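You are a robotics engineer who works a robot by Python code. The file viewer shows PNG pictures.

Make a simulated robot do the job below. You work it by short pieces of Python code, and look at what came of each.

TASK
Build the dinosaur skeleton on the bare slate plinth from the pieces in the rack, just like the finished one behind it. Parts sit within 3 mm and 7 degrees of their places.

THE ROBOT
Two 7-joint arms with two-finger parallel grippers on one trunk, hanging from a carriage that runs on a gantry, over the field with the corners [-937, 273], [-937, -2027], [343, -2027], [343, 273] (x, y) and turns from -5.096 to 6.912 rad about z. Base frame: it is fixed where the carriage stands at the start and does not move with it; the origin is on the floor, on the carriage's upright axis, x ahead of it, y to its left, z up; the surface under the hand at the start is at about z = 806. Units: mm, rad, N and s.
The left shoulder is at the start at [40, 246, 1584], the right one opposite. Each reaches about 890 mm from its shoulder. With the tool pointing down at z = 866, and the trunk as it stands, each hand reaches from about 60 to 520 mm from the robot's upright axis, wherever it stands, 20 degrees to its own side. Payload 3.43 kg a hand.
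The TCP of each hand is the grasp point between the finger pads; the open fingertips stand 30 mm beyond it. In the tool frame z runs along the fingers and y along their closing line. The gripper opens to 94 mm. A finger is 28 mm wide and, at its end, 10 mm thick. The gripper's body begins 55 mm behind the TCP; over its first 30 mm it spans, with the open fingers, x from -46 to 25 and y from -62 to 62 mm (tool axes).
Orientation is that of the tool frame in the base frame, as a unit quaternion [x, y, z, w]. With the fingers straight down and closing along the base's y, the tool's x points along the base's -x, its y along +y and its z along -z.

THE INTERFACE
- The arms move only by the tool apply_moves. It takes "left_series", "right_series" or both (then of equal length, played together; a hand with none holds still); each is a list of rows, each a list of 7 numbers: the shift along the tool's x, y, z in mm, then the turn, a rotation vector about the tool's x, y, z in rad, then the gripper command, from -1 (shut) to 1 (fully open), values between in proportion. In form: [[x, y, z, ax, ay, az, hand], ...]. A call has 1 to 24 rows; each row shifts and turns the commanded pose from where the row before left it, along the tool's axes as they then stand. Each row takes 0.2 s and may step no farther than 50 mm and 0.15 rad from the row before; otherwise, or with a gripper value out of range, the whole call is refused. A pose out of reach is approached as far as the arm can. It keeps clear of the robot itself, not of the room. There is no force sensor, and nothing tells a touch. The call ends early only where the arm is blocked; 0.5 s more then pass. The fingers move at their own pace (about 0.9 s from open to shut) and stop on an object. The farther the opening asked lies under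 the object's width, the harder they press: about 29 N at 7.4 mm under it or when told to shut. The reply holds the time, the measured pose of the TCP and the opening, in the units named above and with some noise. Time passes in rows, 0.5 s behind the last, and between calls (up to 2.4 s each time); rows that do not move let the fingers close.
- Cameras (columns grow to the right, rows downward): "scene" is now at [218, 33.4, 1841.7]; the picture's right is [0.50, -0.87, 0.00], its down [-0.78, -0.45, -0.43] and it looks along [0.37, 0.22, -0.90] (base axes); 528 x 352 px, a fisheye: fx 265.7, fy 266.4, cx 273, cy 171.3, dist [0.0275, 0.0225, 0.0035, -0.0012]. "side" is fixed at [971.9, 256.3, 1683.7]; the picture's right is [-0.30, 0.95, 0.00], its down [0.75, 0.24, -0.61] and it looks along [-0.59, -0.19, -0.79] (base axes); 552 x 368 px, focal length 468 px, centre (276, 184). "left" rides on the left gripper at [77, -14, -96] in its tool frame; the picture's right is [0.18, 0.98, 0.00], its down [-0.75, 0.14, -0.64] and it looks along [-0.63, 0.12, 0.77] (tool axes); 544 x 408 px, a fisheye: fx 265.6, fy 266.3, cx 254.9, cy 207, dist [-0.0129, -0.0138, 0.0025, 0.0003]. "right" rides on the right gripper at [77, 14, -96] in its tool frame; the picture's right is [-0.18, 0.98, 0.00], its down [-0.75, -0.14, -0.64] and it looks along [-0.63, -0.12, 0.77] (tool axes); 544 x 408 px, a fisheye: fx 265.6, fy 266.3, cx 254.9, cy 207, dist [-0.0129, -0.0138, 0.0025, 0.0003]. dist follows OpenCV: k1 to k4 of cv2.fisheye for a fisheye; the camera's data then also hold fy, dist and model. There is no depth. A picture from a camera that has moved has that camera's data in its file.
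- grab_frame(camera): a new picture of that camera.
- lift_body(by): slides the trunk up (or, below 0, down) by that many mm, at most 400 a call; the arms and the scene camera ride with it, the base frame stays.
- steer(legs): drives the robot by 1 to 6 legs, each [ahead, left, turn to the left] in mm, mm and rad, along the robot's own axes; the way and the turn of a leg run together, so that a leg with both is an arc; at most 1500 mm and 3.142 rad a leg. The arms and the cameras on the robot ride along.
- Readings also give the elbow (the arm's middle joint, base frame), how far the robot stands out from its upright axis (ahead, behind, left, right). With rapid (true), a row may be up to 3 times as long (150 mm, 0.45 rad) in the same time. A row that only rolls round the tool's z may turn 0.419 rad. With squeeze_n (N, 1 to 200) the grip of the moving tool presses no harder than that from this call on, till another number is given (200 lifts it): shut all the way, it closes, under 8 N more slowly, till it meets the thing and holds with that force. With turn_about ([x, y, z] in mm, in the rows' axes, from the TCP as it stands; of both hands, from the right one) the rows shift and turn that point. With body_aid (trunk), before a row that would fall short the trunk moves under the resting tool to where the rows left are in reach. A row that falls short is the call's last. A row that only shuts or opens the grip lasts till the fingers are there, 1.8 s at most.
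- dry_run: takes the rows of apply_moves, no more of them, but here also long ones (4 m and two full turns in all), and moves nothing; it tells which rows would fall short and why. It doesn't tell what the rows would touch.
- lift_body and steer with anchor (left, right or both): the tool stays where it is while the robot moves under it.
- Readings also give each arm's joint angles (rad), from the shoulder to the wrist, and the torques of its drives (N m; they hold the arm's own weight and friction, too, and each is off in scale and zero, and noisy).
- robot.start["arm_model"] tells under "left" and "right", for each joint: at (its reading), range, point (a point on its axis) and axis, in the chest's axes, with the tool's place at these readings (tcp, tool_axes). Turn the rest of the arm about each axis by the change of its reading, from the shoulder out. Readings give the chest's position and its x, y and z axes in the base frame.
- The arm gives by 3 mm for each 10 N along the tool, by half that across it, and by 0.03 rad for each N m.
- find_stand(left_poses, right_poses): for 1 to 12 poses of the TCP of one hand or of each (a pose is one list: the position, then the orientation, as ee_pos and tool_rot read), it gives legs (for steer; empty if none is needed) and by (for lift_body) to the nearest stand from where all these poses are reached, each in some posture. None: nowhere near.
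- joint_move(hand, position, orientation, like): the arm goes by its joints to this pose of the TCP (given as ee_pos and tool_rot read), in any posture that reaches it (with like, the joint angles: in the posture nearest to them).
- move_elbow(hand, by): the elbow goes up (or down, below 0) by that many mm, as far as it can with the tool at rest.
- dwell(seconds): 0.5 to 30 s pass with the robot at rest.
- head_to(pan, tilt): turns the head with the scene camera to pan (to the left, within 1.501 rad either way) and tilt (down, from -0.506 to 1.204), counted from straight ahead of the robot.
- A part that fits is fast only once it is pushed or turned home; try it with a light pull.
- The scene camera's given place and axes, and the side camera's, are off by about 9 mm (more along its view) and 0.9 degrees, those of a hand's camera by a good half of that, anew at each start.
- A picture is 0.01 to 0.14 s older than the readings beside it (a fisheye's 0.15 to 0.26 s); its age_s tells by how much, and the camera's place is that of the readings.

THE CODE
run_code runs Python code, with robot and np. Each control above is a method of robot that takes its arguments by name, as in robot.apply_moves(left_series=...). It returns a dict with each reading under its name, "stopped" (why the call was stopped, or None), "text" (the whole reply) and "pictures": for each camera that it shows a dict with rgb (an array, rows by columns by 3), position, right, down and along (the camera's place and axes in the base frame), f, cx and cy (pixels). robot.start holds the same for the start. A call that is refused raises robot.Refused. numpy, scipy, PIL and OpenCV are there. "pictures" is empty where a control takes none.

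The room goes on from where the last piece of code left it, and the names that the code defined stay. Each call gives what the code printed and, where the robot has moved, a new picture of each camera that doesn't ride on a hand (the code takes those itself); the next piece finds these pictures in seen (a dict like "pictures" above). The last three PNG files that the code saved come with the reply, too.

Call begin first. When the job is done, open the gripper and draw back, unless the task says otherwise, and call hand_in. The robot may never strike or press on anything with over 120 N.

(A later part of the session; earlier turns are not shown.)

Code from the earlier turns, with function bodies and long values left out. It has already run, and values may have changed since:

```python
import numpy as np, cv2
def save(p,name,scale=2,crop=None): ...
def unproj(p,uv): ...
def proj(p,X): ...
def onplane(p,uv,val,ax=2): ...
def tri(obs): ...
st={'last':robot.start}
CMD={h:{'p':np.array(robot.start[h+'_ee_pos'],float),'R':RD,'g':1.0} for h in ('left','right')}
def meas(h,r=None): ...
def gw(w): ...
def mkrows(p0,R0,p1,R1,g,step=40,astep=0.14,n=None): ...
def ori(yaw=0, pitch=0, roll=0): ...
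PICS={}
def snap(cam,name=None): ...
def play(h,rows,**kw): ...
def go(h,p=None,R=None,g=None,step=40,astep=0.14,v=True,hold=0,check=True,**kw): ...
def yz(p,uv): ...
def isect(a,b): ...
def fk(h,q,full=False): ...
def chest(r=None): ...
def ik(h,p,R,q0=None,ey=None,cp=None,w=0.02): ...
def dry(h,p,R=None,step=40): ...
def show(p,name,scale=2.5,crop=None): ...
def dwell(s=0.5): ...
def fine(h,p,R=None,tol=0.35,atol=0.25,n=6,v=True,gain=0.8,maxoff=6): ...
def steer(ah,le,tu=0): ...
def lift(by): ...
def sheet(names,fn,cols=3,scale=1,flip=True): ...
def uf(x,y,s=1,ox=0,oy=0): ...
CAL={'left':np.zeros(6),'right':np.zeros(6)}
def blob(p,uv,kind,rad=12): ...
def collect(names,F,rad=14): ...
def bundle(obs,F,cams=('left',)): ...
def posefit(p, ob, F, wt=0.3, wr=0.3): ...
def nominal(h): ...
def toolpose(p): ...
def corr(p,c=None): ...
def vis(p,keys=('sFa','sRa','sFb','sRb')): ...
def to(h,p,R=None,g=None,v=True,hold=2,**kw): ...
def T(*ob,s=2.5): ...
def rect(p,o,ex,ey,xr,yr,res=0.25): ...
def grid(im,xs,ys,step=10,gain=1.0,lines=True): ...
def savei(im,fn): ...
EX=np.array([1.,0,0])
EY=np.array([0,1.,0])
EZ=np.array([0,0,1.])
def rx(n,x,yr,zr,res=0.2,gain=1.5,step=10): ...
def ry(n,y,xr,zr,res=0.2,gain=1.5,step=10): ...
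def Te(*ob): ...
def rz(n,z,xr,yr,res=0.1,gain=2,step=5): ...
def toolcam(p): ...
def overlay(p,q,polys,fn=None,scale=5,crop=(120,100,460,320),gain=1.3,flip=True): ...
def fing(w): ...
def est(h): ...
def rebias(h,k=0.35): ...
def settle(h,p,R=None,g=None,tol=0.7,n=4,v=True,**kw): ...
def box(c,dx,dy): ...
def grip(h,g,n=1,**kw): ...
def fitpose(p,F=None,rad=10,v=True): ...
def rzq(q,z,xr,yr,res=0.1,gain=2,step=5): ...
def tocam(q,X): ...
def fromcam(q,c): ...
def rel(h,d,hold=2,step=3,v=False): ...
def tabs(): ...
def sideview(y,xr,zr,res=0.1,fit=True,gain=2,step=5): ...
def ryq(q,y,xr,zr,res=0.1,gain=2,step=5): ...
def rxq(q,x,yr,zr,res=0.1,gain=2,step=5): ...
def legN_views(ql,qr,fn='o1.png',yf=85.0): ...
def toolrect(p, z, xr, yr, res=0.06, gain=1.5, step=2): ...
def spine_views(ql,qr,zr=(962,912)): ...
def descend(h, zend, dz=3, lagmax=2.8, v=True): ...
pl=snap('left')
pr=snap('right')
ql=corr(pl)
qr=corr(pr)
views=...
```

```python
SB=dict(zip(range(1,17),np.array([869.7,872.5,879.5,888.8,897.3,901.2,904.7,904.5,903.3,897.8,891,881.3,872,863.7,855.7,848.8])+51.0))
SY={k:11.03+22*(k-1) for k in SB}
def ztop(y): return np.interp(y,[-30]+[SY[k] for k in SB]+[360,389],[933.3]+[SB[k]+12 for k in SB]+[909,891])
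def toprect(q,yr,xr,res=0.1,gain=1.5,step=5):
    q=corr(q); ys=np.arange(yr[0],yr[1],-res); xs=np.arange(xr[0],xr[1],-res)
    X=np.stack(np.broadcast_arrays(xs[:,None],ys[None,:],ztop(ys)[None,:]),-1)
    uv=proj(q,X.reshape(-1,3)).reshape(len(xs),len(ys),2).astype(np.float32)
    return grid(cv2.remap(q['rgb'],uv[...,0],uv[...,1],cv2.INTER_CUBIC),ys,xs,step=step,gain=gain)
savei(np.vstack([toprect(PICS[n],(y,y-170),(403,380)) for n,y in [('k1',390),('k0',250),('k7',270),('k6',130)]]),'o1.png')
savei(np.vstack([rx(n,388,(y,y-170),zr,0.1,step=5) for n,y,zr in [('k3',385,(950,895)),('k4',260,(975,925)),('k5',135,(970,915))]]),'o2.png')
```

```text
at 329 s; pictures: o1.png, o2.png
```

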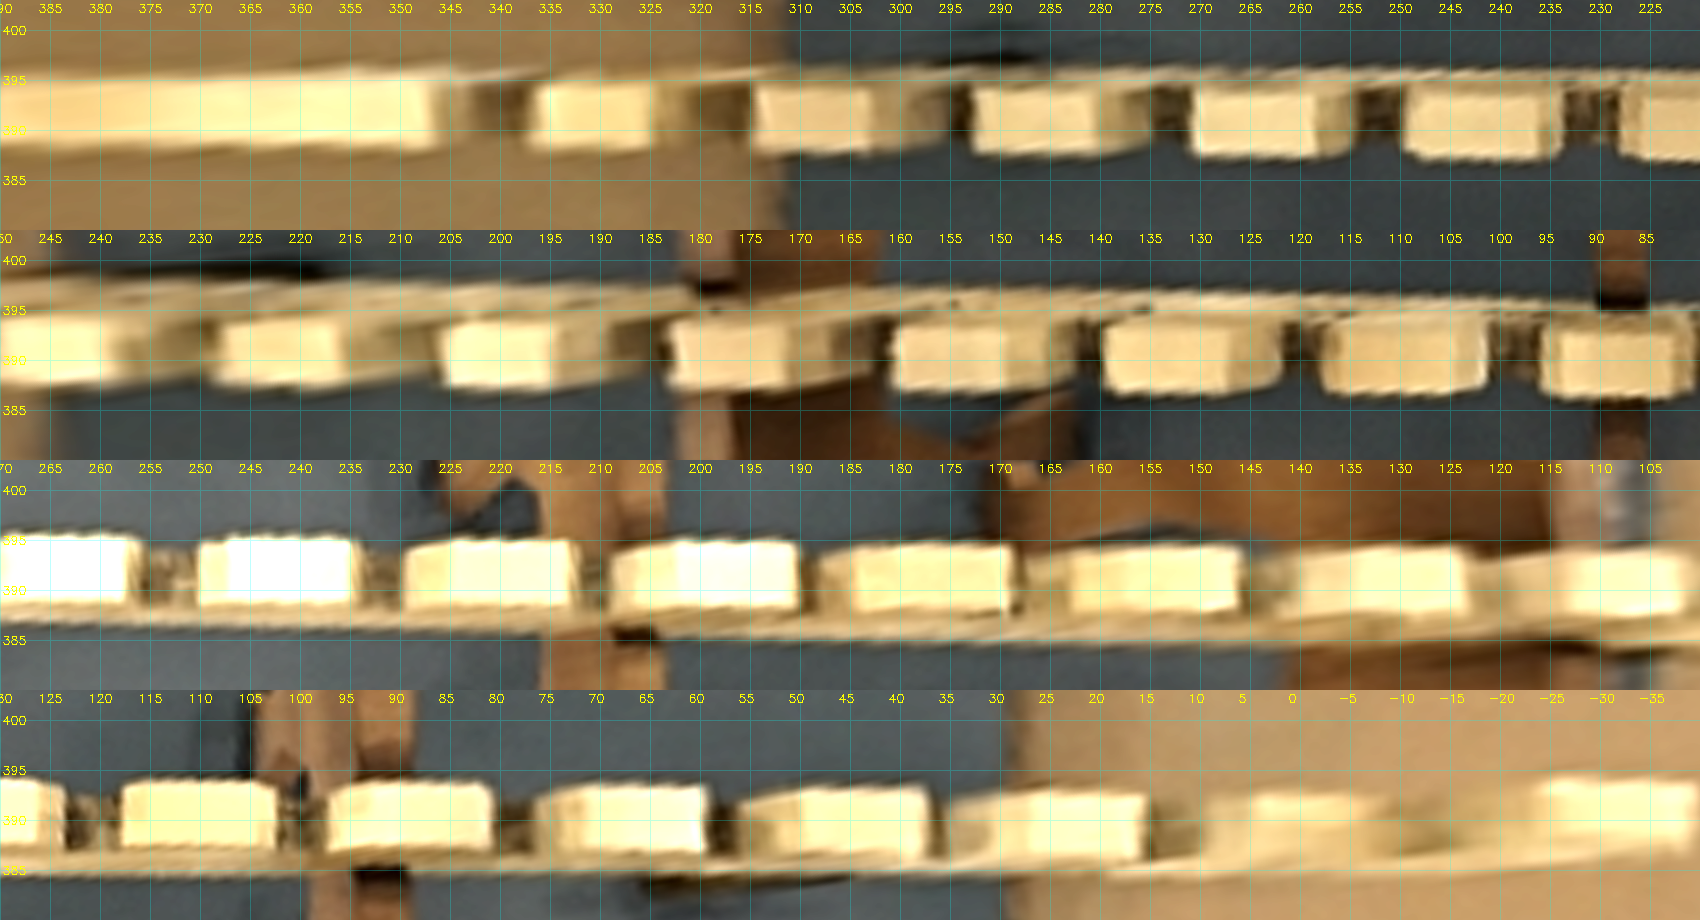

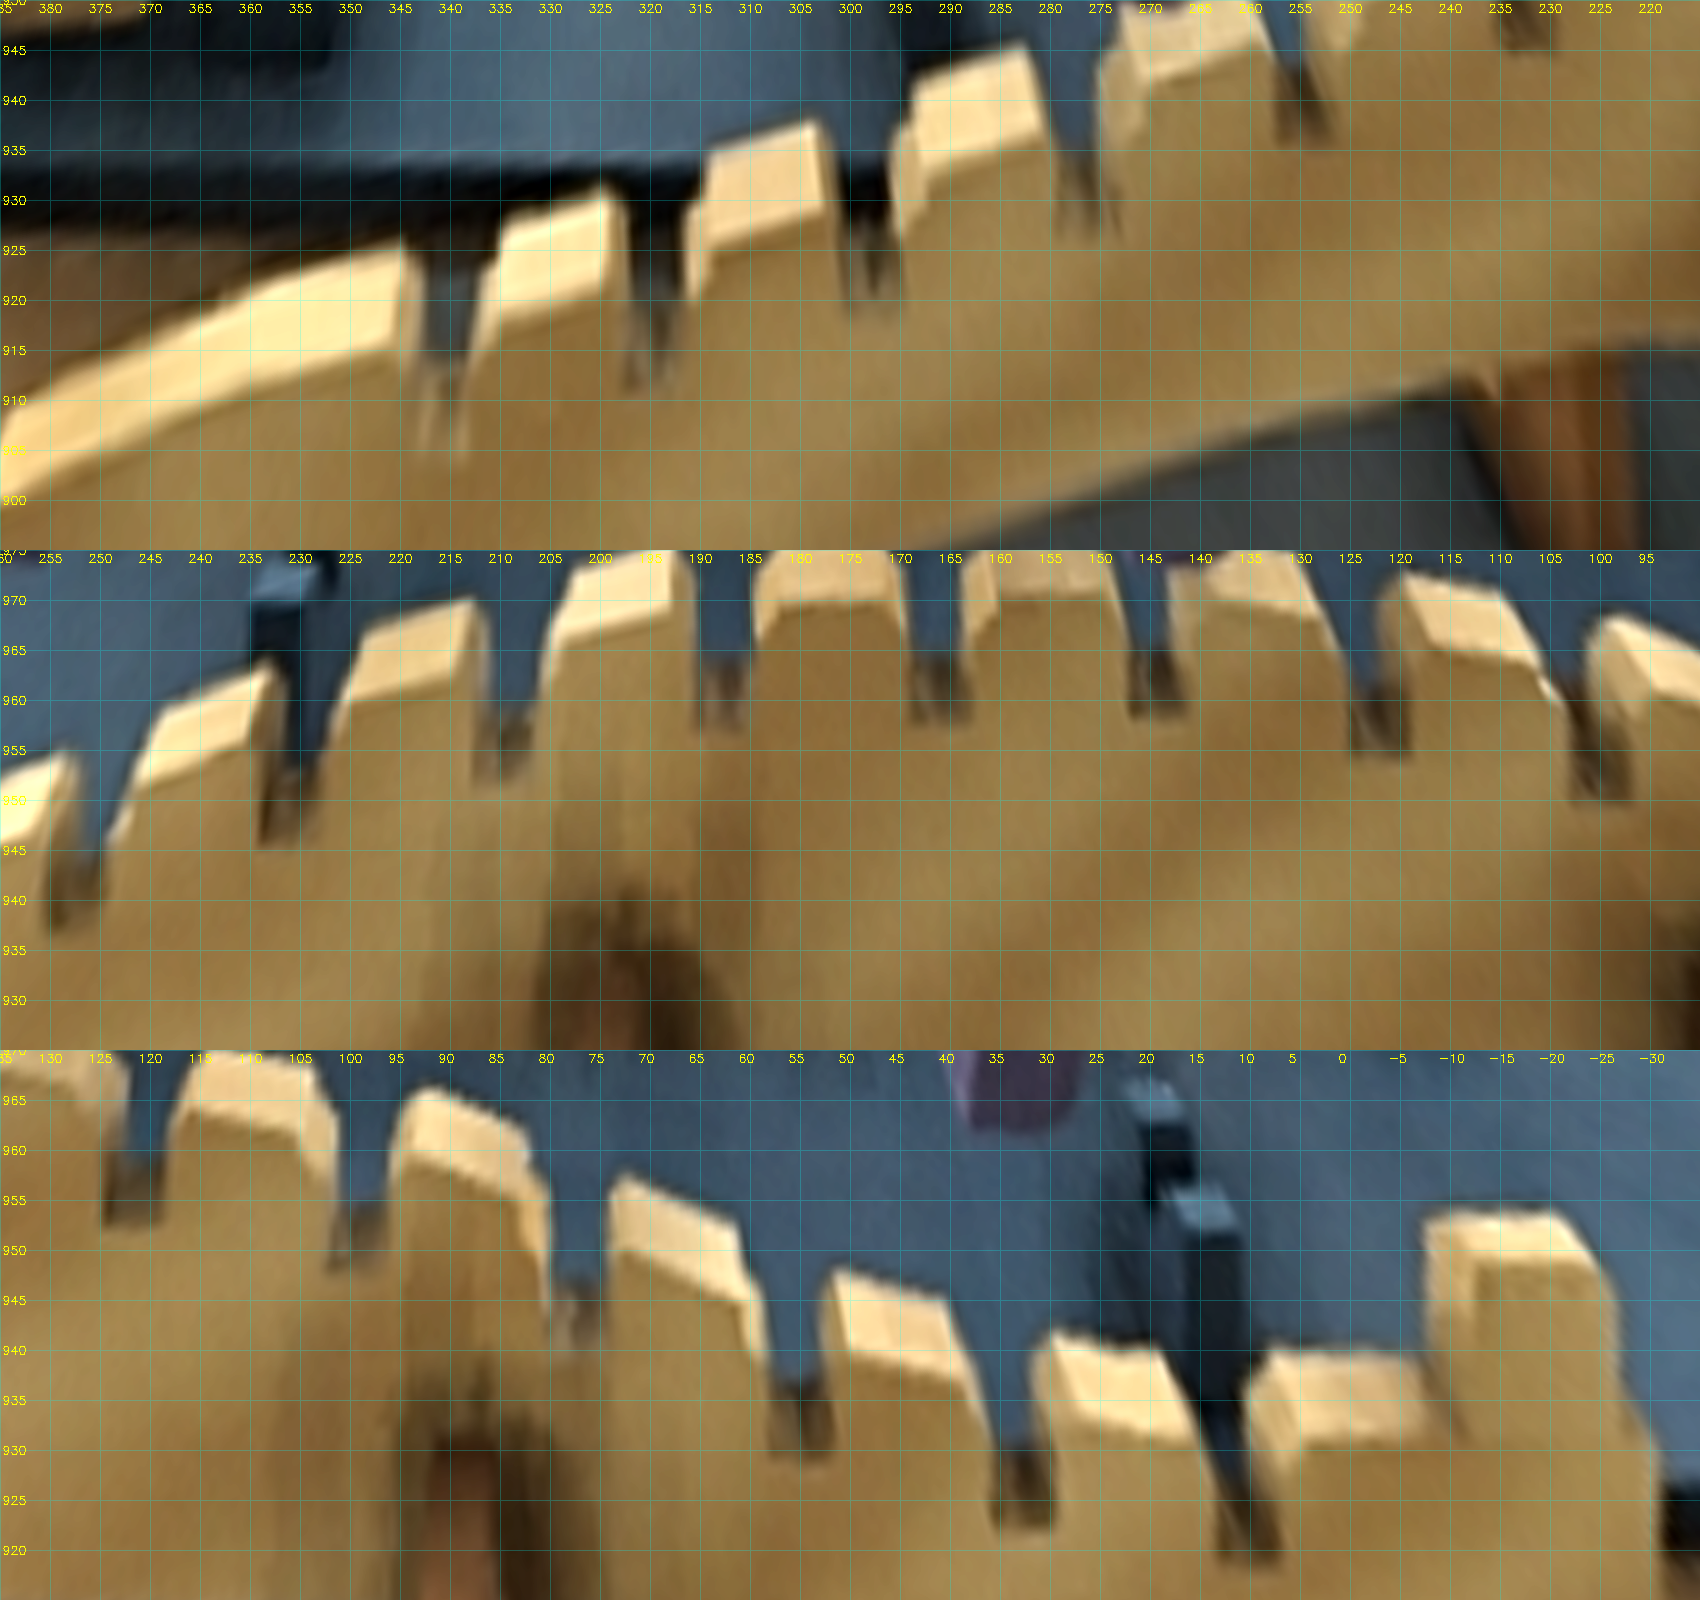

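```python
t_,M0_=nominal('left'); CAL['left'][:3]+=M0_.T@np.array([0,-0.5,0])
def SX(y): return 390.85+0.0080*(y-165)
print(T(('d2',325,479),('d3',202,458),('d0',747,548))[0],T(('d2',570,518),('d3',364,486),('d0',1072,589))[0],T(('d3',1139,597),('d4',911,573))[0],T(('d2',728,400),('d3',528,380),('d1',938,429))[0],T(('d2',924,425),('d3',709,398))[0],T(('d3',921,424),('d4',711,400))[0])
RK={13:(0,402,'d0'),2:(0,342.5,'d1'),11:(0,273.5,'d1'),16:(0,205.5,'d2'),4:(0,146,'d3'),14:(0,77,'d3'),3:(0,13.5,'d4'),12:(0,-58,'h1'),15:(0,-126,'h1'),
    8:(1,438.5,'d0'),1:(1,331,'d1'),6:(1,226,'d2'),10:(1,133.5,'d3'),7:(1,34,'d4'),5:(1,-69,'d4'),9:(1,-161,'h1')}
tiles=[]
for k,(row,y,n) in RK.items():
    x=555.0 if row==0 else 624.9; z=901 if row==0 else 951.5
    im,xs,zs=rect(PICS[n],[x,y,z],EY,EZ,(19,-19),(36,-2),0.1); im=grid(im,xs,zs,step=4,gain=1.6)
    cv2.putText(im,f'{k} y{y} camdy{corr(PICS[n])["position"][1]-y:.0f}',(120,372),0,0.55,(255,255,255),1); tiles.append(im[:380,:380])
savei(np.vstack([np.hstack(tiles[i:i+4]) for i in range(0,16,4)]),'o1.png')
```

```text
[554.75 401.48 910.81] [554.49 273.87 911.38] [552.66 -56.52 911.78] [626.85 227.1  960.73] [625.29 134.03 960.79] [622.44  34.78 962.06]
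at 329 s; pictures: o1.png
```

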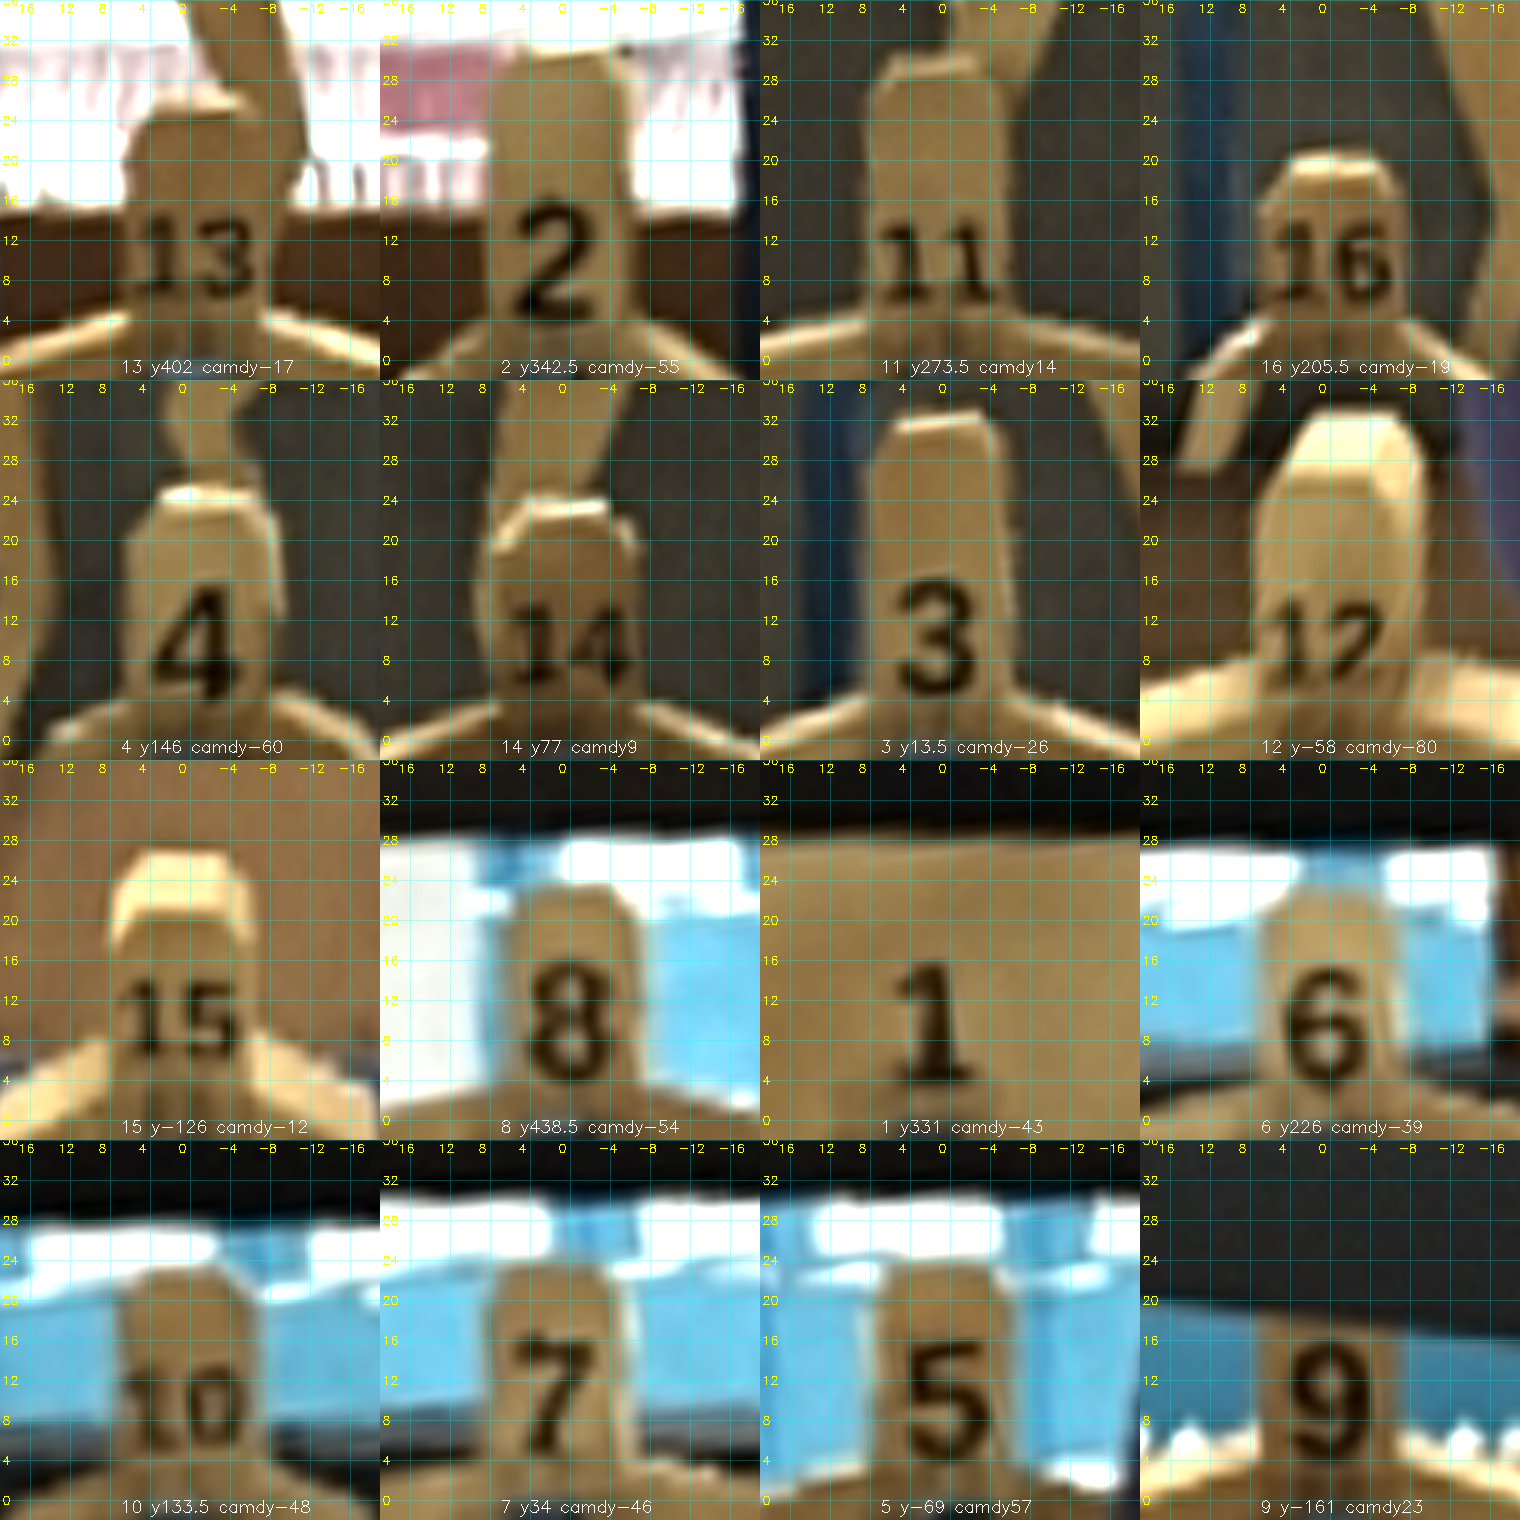

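```python
RY={13:401.4,2:342.9,11:274.0,16:205.3,4:145.2,14:77.4,3:14.6,12:-57.3,15:-125.3,8:438.4,1:331.8,6:226.4,10:133.9,7:35.0,5:-68.6,9:-160.8}
ROW={k:RK[k][0] for k in RK}; RXC=[557.8,627.8]; Z0=[901.0,951.2]
HT={1:48,2:31,3:31,11:29,12:27,13:25,14:23,15:21,16:19}; HT.update({k:23 for k in range(4,11)})
TIP={k:7.5 for k in RY}; TIP.update({16:6.5,15:6.8,1:29})
LOW={k:22 for k in RY}; LOW.update({4:50,5:65,6:75,7:82,8:70,9:60,10:45})
R90=ori(90,0); RP=ori(-0.46,0)
def stand(X,Y,tol=25):
    c,A=chest()
    if abs(c[0]-X)>tol or abs(c[1]-Y)>tol:
        d=A.T@np.array([X-c[0],Y-c[1],0]); steer(float(d[0]),float(d[1]),float(-np.arctan2(A[1,0],A[0,0])))
        rebias('left',0.5)
INFO={}
def pregrasp(k):
    row=ROW[k]; g=np.array([RXC[row],RY[k],Z0[row]+TIP[k]+29.5])
    to('left',[g[0],g[1],g[2]+55],R90,g=gw(22),v=False); rebias('left',0.5)
    p=settle('left',g,R90,step=15,n=3,tol=0.8)
    P=toolpose(p)[0]; INFO[k]={'pre':p,'P':P}
    return p
def tabview(k,p=None):
    p=p or INFO[k]['pre']; zt=INFO[k]['P'][2]-(Z0[ROW[k]]+HT[k])
    im=toolrect(p,zt,(-14,22),(14,-14),0.06,1.5,2)
    return im
print(st['last']['trunk travel left (down, up)'],CMD['right']['p'],chest()[0])
to('left',[400,170,1060],ori(0,0),g=gw(22),v=False)
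lift(35)
stand(160,-60)
print(CMD['right']['p'],st['last']['right_elbow'])
p=pregrasp(16); print(INFO[16]['P'])
a=tabview(16); b=overlay(p,corr(p),[],crop=(200,150,380,330),scale=600/180)
savei(np.hstack([a[:600],b[:600]]),'o1.png')
```

```text
[-736.0, 45.0] [ 300. -260. 1040.] [ 111.   -37.2 1582.9]
chest [ 110.5  -36.8 1617.1]
chest [ 162.1  -60.9 1616.9] [1. 0. 0.] [160.6, -59.1, -0.0]
[ 351.32 -283.41 1074.  ] [179.8, -593.5, 1440.1]
left settled 1 [558.03 205.31 937.04] err [0.23 0.01 0.04] [-0.11 -0.12  0.2 ] w 21.9 t 340.1
[558.   205.31 937.04]
at 340 s; pictures: scene, side, o1.png
```

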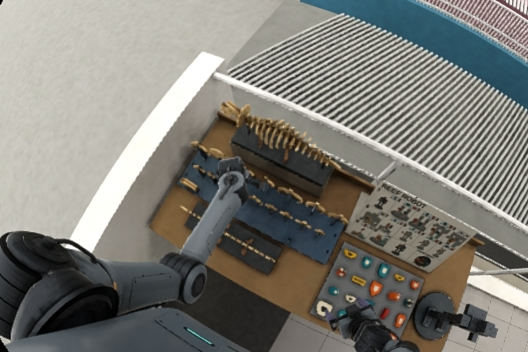

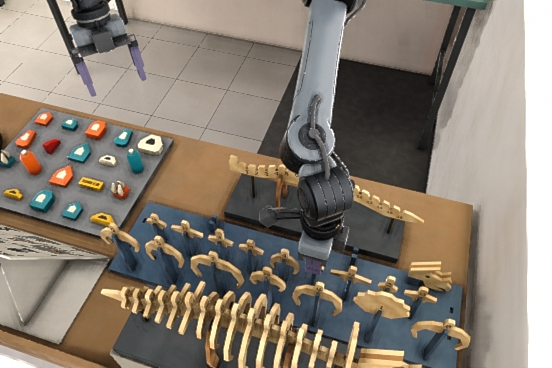

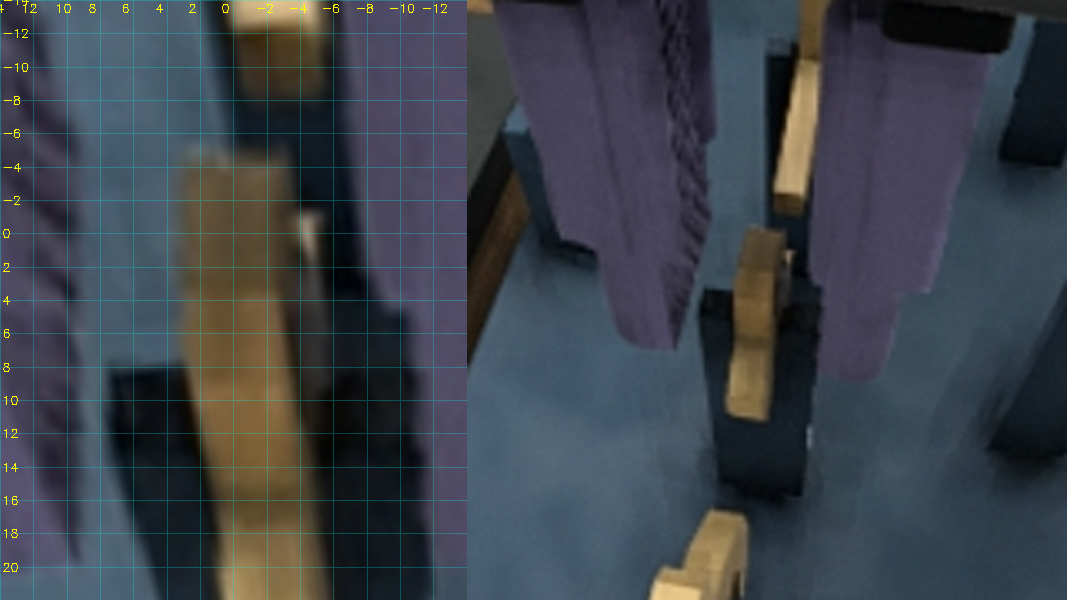

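```python
def grasp_lift(k):
    w=grip('left',-1); I=INFO[k]; I['w']=w; I['g']=snap('left')
    rel('left',[0,0,8],step=4,hold=0); rel('left',[0,0,20],step=7,hold=0)
    zc=max(1000+LOW[k]+TIP[k]+29.5-(15 if LOW[k]>55 else 0),Z0[ROW[k]]+TIP[k]+29.5+35); I['zc']=zc
    c=CMD['left']['p']; go('left',[c[0],c[1],zc],step=20,hold=2,v=False)
    I['up']=snap('left'); I['dz']=I['P'][2]-Z0[ROW[k]]
    print('carry z',zc,'width',st['last']['left_width'])
def seatz(k): return SB[k]+12+INFO[k]['dz']
def hover(k,ox=0,oy=0,Y=None,gap=5):
    I=INFO[k]; y=SY[k]; I['tgt']=np.array([SX(y)+ox,y+oy])
    c=CMD['left']['p']; to('left',[485,c[1] if c[1]<380 else 380,I['zc']],R90,step=30,v=False,hold=0)
    stand(150,Y if Y is not None else float(np.clip(y-230,-200,60)),tol=70)
    to('left',[480,y,I['zc']],RP,step=30,v=False); rebias('left',0.5)
    to('left',[I['tgt'][0],I['tgt'][1],I['zc']],RP,step=25,v=False); rebias('left',0.5)
    up=max(ztop(y-4),ztop(y+4))-ztop(y)
    p=settle('left',[*I['tgt'],seatz(k)+22+gap+up],RP,step=12,n=3,tol=0.7)
    I['h']=p; return p
def hoverview(k,p=None):
    p=p or snap('left'); q=corr(p); y=SY[k]; P=toolpose(p)[0]; x=SX(y); zt=SB[k]+12
    a=grid(*rect(q,[x-3,y,zt],EY,EZ,(24,-24),(14,-22),0.06),step=2,gain=1.7)
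    return a,P-np.array([*INFO[k]['tgt'],seatz(k)])
grasp_lift(16)
p=hover(16)
a,e=hoverview(16,p); print(e)
b=np.hstack([overlay(x,corr(x),[],crop=(240,200,320,300),scale=6) for x in (INFO[16]['g'],INFO[16]['up'])])
savei(np.hstack([a[:600],b[:600]]),'o1.png')
```

```text
left width 4.8 [558.  205.3 937.5]
carry z 1058.0 width 4.8
chest [ 148.5   62.4 1617.5] [ 1. -0.  0.] [147.7, 60.4, -0.004]
left settled 2 [392.92 341.05 976.08] err [ 0.67  0.02 -0.02] [-0.05  0.07  0.01] w 4.8 t 355.5
[ 0.6   0.03 28.24]
at 356 s; pictures: scene, side, o1.png
```

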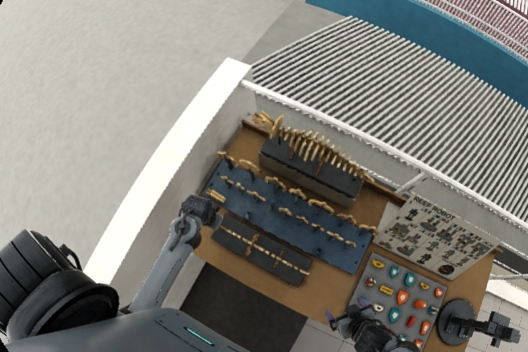

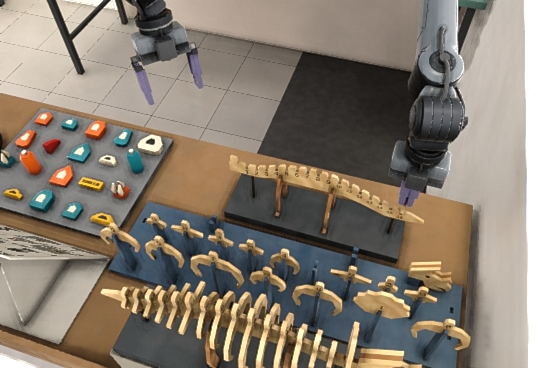

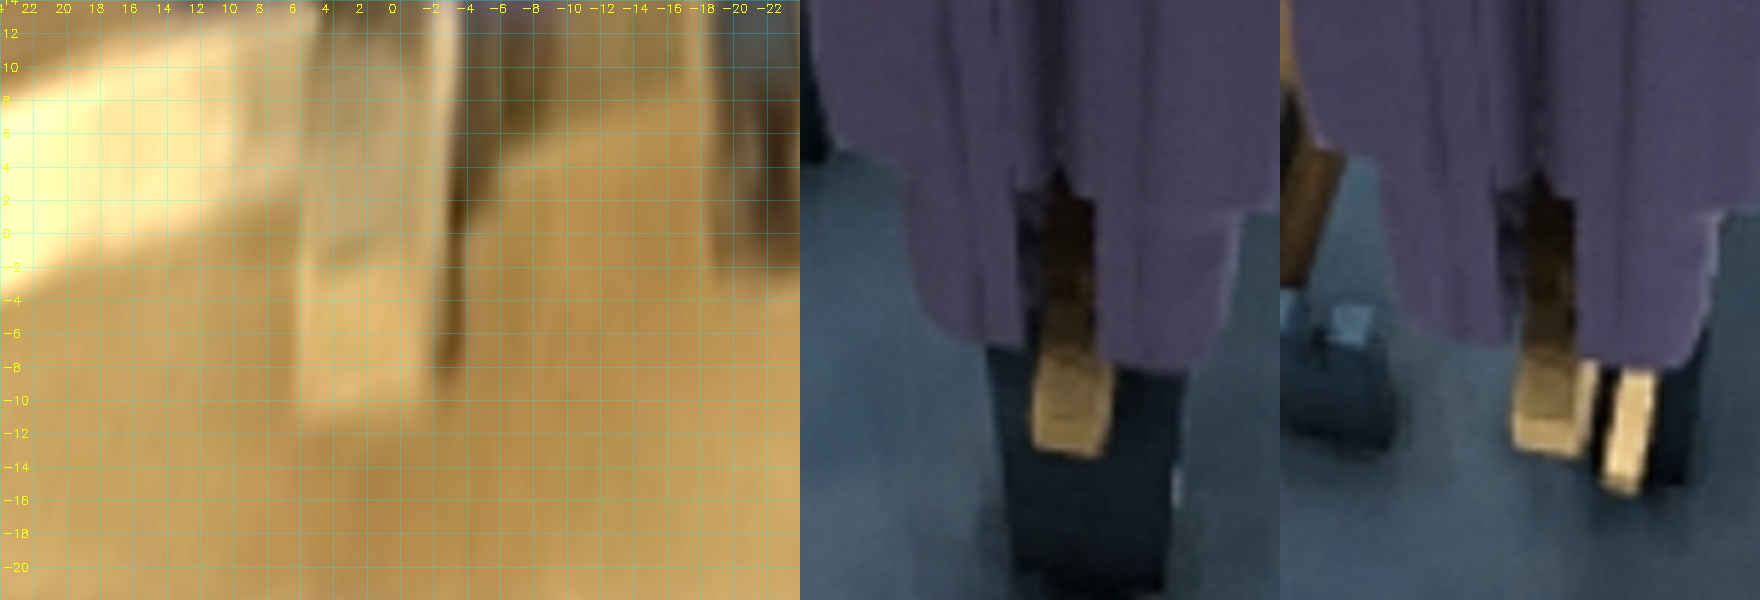

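```python
def spine_outline(y0,y1):
    pts=[(-29.3,933.3),(-26.2,933.3),(-26.2,947.3),(-24.2,949.3),(-14.2,949.3),(-12.2,947.3),(-12.2,933.3)]
    for k in range(1,17):
        y=SY[k]; pts+=[(y-5.5,float(ztop(y-5.5))),(y-3.3,SB[k]+9),(y-3.3,SB[k]),(y+3.3,SB[k]),(y+3.3,SB[k]+9),(y+5.5,float(ztop(y+5.5)))]
    pts+=[(360,909),(389,891)]
    return np.array([p for p in pts if y0<=p[0]<=y1])
def drawpoly(im,xs,ys,P,col=(255,0,0)):
    uv=np.c_[(P[:,0]-xs[0])/(xs[1]-xs[0]),(P[:,1]-ys[0])/(ys[1]-ys[0])]
    cv2.polylines(im,[np.round(uv*16).astype(np.int32)],False,col,1,cv2.LINE_AA,4)
def hoverview(k,p=None,res=0.08):
    p=p or snap('left'); q=corr(p); y=SY[k]; P,Rr=toolpose(p)[:2]; x=SX(y); zt=SB[k]+12
    im,xs,ys=rect(q,[x-3,y,zt],[0.008,1,0],EZ,(40,-40),(26,-22),res); a=grid(im,xs,ys,step=4,gain=1.5,lines=False)
    drawpoly(a,xs,ys,spine_outline(y-60,y+60)-[y,zt])
    return a,P-np.array([*INFO[k]['tgt'],seatz(k)])
a,e=hoverview(16,p); savei(a,'o1.png')
```

```text
at 356 s; pictures: o1.png
```

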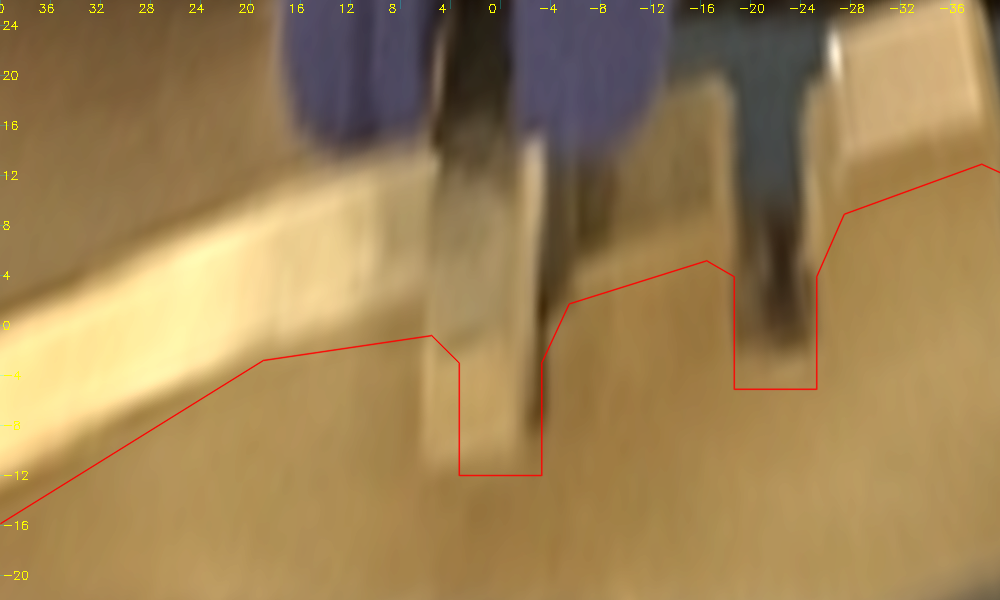

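```python
print('seat',seatz(16))
ok,e=descend('left',seatz(16)-3.5,dz=3.5)
p=snap('left'); INFO[16]['s']=p
a,e=hoverview(16,p); print(e)
b=np.hstack([overlay(x,corr(x),[],crop=(240,200,320,300),scale=6) for x in (INFO[16]['h'],p)])
savei(np.hstack([a[:600],b[:600]]),'o1.png')
```

```text
seat 947.8446279720615
  z 972.3 lag [ 0.31  0.09 -0.29] T4 8.32
  z 969.9 lag [-0.47 -0.64  0.78] T4 7.66
  z 966.5 lag [-0.43 -0.19  0.96] T4 8.02
  z 963.0 lag [-0.09 -0.04  0.86] T4 7.39
  z 959.3 lag [ 0.5  -0.49  0.66] T4 7.37
  z 956.6 lag [ 0.33 -0.64  1.54] T4 7.62
  z 952.8 lag [ 0.41 -1.99  1.21] T4 7.64
  z 948.7 lag [ 0.02 -0.49  0.64] T4 7.35
  z 947.5 lag [ 0.79 -0.59  2.9 ] T4 6.97
[ 0.95 -0.53 -0.64]
at 362 s; pictures: scene, side, o1.png
```

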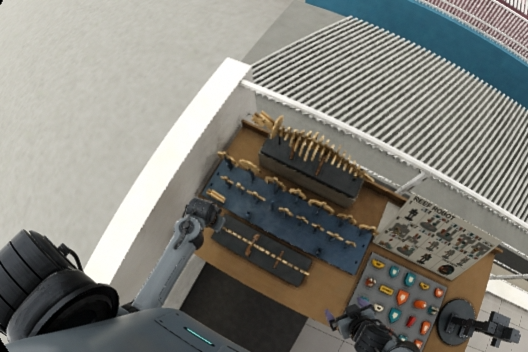

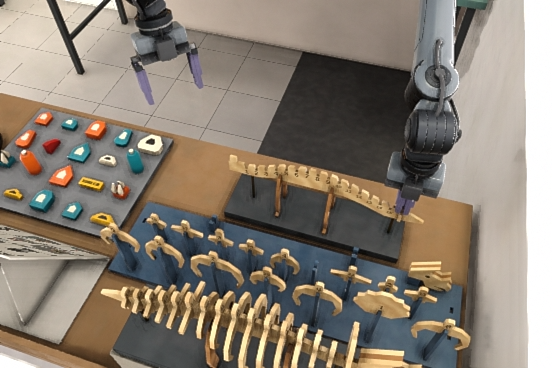

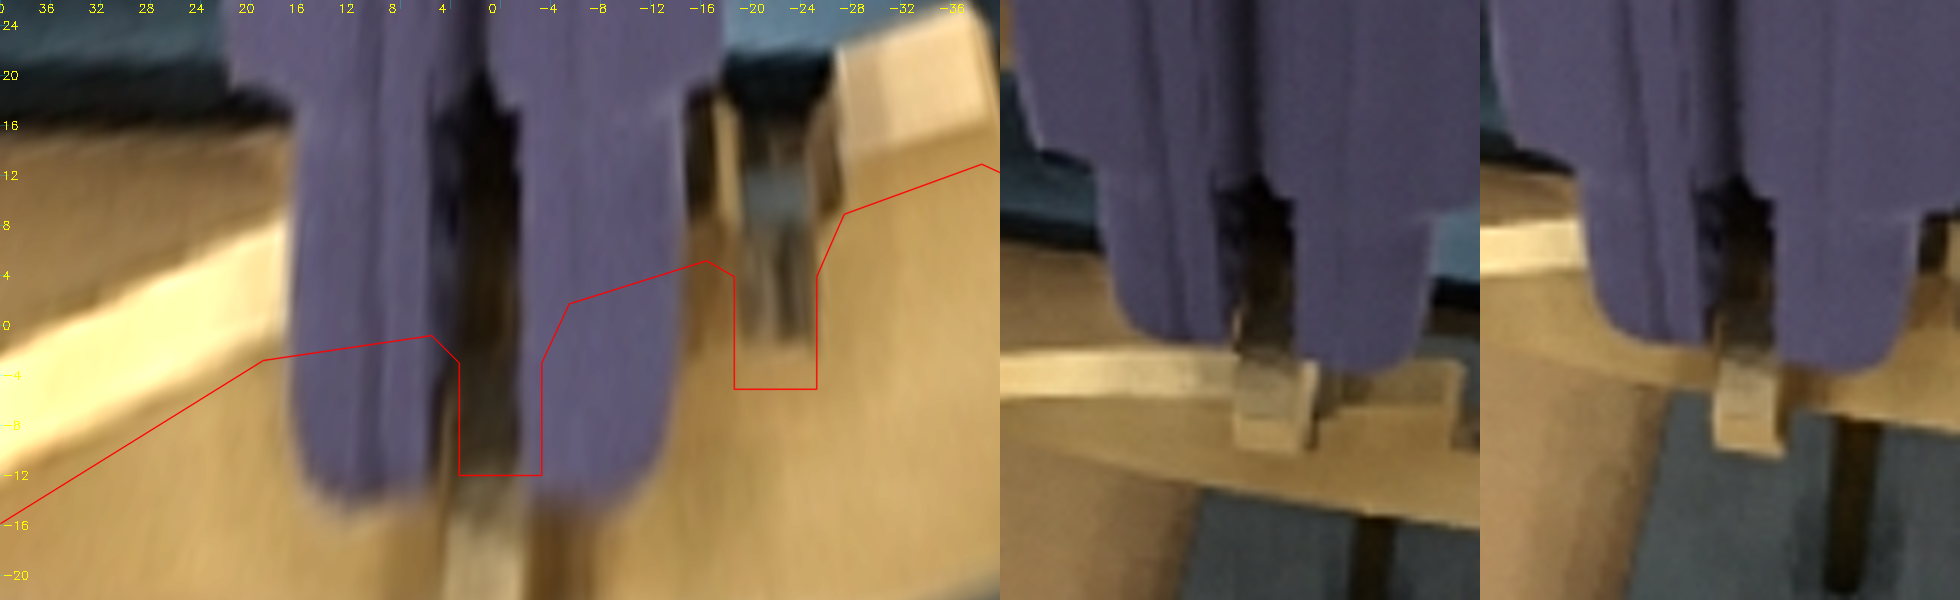

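```python
descend('left',CMD['left']['p'][2]-2,dz=2,lagmax=9)
def release(k,w=11.5):
    e,_,_=est('left'); rel('left',[0,0,float(np.clip(e[2]-CMD['left']['p'][2]-1.2,0,6))],step=3,hold=1)
    grip('left',gw(w))
    rel('left',[0,0,12],step=4,hold=0); rel('left',[0,0,HT[k]-TIP[k]+8],step=8,hold=2)
    INFO[k]['r']=snap('left'); return INFO[k]['r']
p=release(16)
def placedview(k,p=None):
    p=p or INFO[k]['r']; q=corr(p); y=SY[k]; x=SX(y); zt=SB[k]+12+HT[k]
    im,xs,ys=rect(q,[x,y,zt],EY,EX,(14,-14),(12,-24),0.06); a=grid(im,xs,ys,step=2,gain=1.6)
    drawpoly(a,xs,ys,np.array([[-3,-4],[3,-4],[3,4],[-3,4],[-3,-4]])); return a
savei(np.hstack([placedview(16)[:600],overlay(p,corr(p),[],crop=(200,190,380,370),scale=600/180)[:600]]),'o1.png')
```

```text
z 947.2 lag [ 1.01 -0.56  4.61] T4 6.13
left width 11.6 [393.8 339.6 946.8]
at 367 s; pictures: scene, side, o1.png
```

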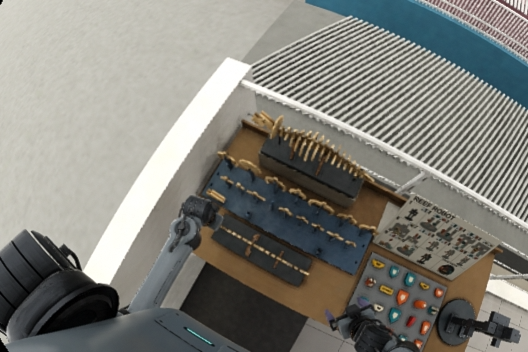

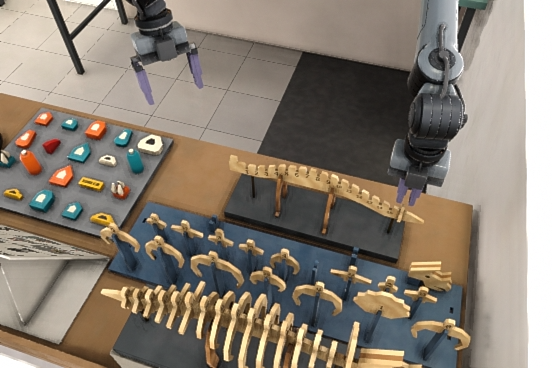

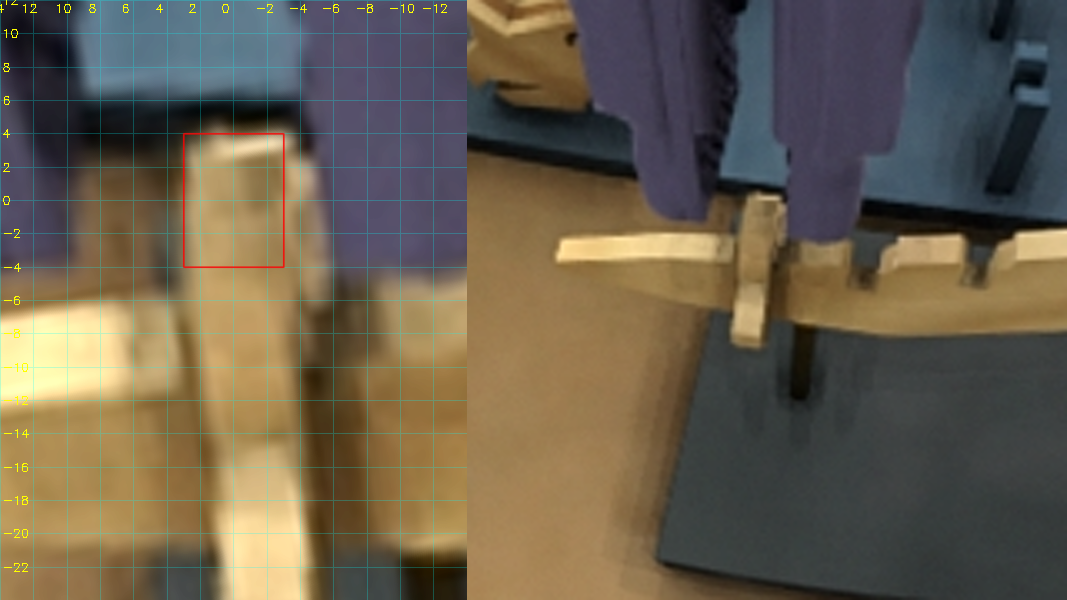

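```python
def transit(X,Y,z,R,tol=60):
    c=CMD['left']['p']; ch=chest()[0]
    if c[2]<z-1: go('left',[c[0],c[1],z],v=False,step=25)
    if abs(ch[1]-Y)>tol or abs(ch[0]-X)>15:
        to('left',[485,float(np.clip(ch[1]+235,-150,400)),z],R,v=False,hold=0,step=35)
        stand(X,Y,tol=10)
def fetch(k):
    X=150 if ROW[k]==0 else 175
    transit(X,float(np.clip(RY[k]-190,-330,110)),1050,R90)
    to('left',[500,RY[k],1050],R90,g=gw(22),v=False,hold=0)
    pregrasp(k); grasp_lift(k)
def hover(k,ox=0,oy=0,gap=5):
    I=INFO[k]; y=SY[k]; I['tgt']=np.array([SX(y)+ox,y+oy])
    c=CMD['left']['p']; to('left',[485,c[1] if c[1]<400 else 400,I['zc']],R90,step=30,v=False,hold=0)
    transit(150,float(np.clip(y-230,-220,60)),I['zc'],R90,tol=70)
    to('left',[485,y,I['zc']],RP,step=30,v=False); rebias('left',0.5)
    to('left',[I['tgt'][0],I['tgt'][1],I['zc']],RP,step=25,v=False); rebias('left',0.5)
    up=max(ztop(y-4),ztop(y+4))-ztop(y)
    p=settle('left',[*I['tgt'],seatz(k)+22+gap+up],RP,step=12,n=3,tol=0.7)
    I['h']=p; return p
def hoverview(k,p=None,res=0.08):
    p=p or snap('left'); q=corr(p); y=SY[k]; P,Rr=toolpose(p)[:2]; zt=SB[k]+12
    P=P+Rr.apply([0,0,INFO[k]['dz']+22])   # hub bottom
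    im,xs,ys=rect(q,[P[0]-3,P[1],zt+2],[0.008,1,0],EZ,(36,-36),(26,-22),res); a=grid(im,xs,ys,step=4,gain=1.5,lines=False)
    drawpoly(a,xs,ys,spine_outline(y-60,y+60)-[y,zt])
    return a,P-np.array([SX(y),y,zt])
def report(k,prev=None):
    a,e=hoverview(k,INFO[k]['h']); print('hub - slot top',e)
    b=np.hstack([overlay(x,corr(x),[],crop=(250,200,310,350),scale=4) for x in (INFO[k]['g'],INFO[k]['h'])])
    L_=[tabview(k)[:600],a[:600],b[:600]]
    savei(np.hstack(L_),'o1.png')
fetch(15); hover(15); report(15)
```

```text
chest [ 147.2 -320.7 1616.8] [1. 0. 0.] [144.7, -321.9, -0.006]
left settled 2 [ 558.   -125.02  936.92] err [ 0.2   0.28 -0.38] [ 0.02  0.02 -0.01] w 22.1 t 378.9
left width 4.9 [ 557.3 -124.7  936.9]
carry z 1058.3 width 4.9
chest [ 147.1   59.7 1617.4] [ 1.   -0.01  0.  ] [147.9, 60.7, 0.015]
left settled 2 [390.95 319.24 983.39] err [-1.13  0.21  0.28] [0.09 0.01 0.06] w 4.9 t 396.9
hub - slot top [-1.03  0.27  6.7 ]
at 397 s; pictures: scene, side, o1.png
```

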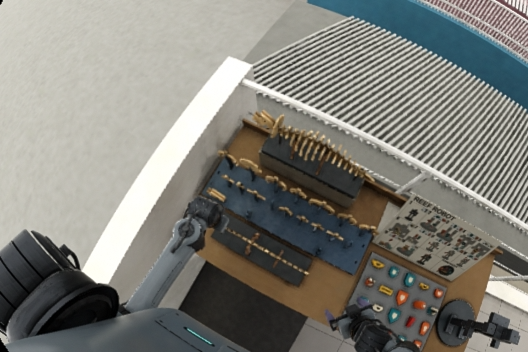

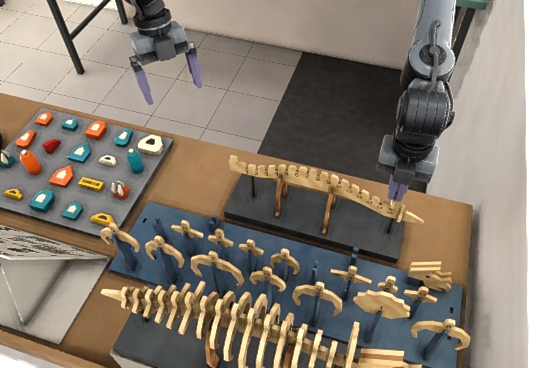

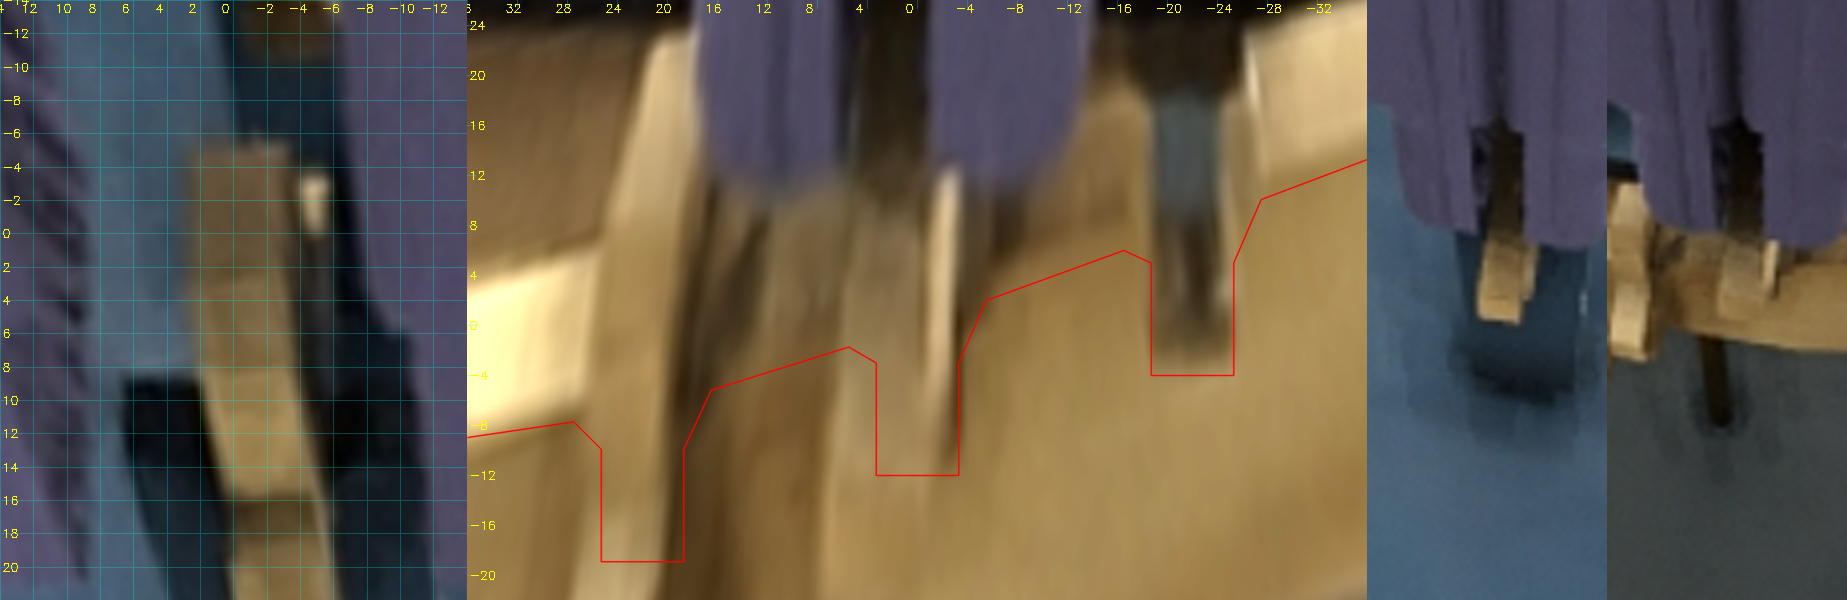

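```python
def insert(k,dx=0,dy=0,press=4.0):
    if dx or dy: rel('left',[dx,dy,-1],step=3,hold=1)
    zs=seatz(k); log=[]
    while True:
        z=CMD['left']['p'][2]; d=min(3.5,z-(zs-press))
        if d<0.05: break
        rel('left',[0,0,-d],step=max(d/2,1),hold=1); e,Re,p=est('left'); lag=e-CMD['left']['p']
        log.append((round(float(e[2]-zs),1),round(float(lag[2]),1),st['last']['left_joint torques'][3]))
        if lag[2]>3.3: break
    print('insert',k,log,'side lag',lag[:2]); INFO[k]['s']=p
    if e[2]-zs>1.6:
        print('NOT SEATED'); return False
    release(k); return True
def done_view(k,fn='o2.png'):
    p=INFO[k]['r']
    b=np.hstack([overlay(x,corr(x),[],crop=(250,200,310,350),scale=3) for x in (INFO[k]['h'],INFO[k]['s'])])
    savei(np.hstack([b[:450],cv2.resize(placedview(k),None,fx=.75,fy=.75)[:450],overlay(p,corr(p),[],crop=(180,190,400,370),scale=2.5)[:450]]),fn)
def nxt(k,k2,dx=0,dy=0):
    if insert(k,dx,dy):
        done_view(k)
        if k2: fetch(k2); hover(k2); report(k2)
    else:
        p=snap('left'); a,e=hoverview(k,p); savei(np.hstack([a[:600],overlay(p,corr(p),[],crop=(200,190,380,370),scale=600/180)[:600]]),'o1.png')
nxt(15,14)
```

```text
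insert 15 [(24.8, -0.3, 7.32), (21.3, -0.3, 7.68), (18.4, 0.3, 6.9), (14.9, 0.3, 7.74), (11.6, 0.5, 7.67), (6.5, -1.0, 7.86), (4.2, 0.2, 7.48), (1.8, 1.3, 7.68), (0.1, 3.0, 6.32), (-0.2, 3.8, 5.57)] side lag [ 1.41 -0.18]
left width 11.7 [393.6 319.4 954.1]
chest [ 150.4 -115.  1615.8] [1. 0. 0.] [151.2, -115.0, -0.001]
left settled 2 [557.67  78.27 937.2 ] err [-0.13  0.87 -0.8 ] [-0.27  0.01  0.08] w 21.7 t 419.5
left width 5.1 [557.1  76.9 936.5]
carry z 1059.0 width 5.1
chest [ 150.    57.7 1617.2] [ 1. -0.  0.] [149.5, 58.8, 0.003]
left settled 1 [391.47 297.54 991.85] err [-0.43  0.51  0.36] [-0.12 -0.22 -0.04] w 5.1 t 435.6
hub - slot top [-0.2   0.35  6.83]
at 436 s; pictures: scene, side, o2.png, o1.png
```

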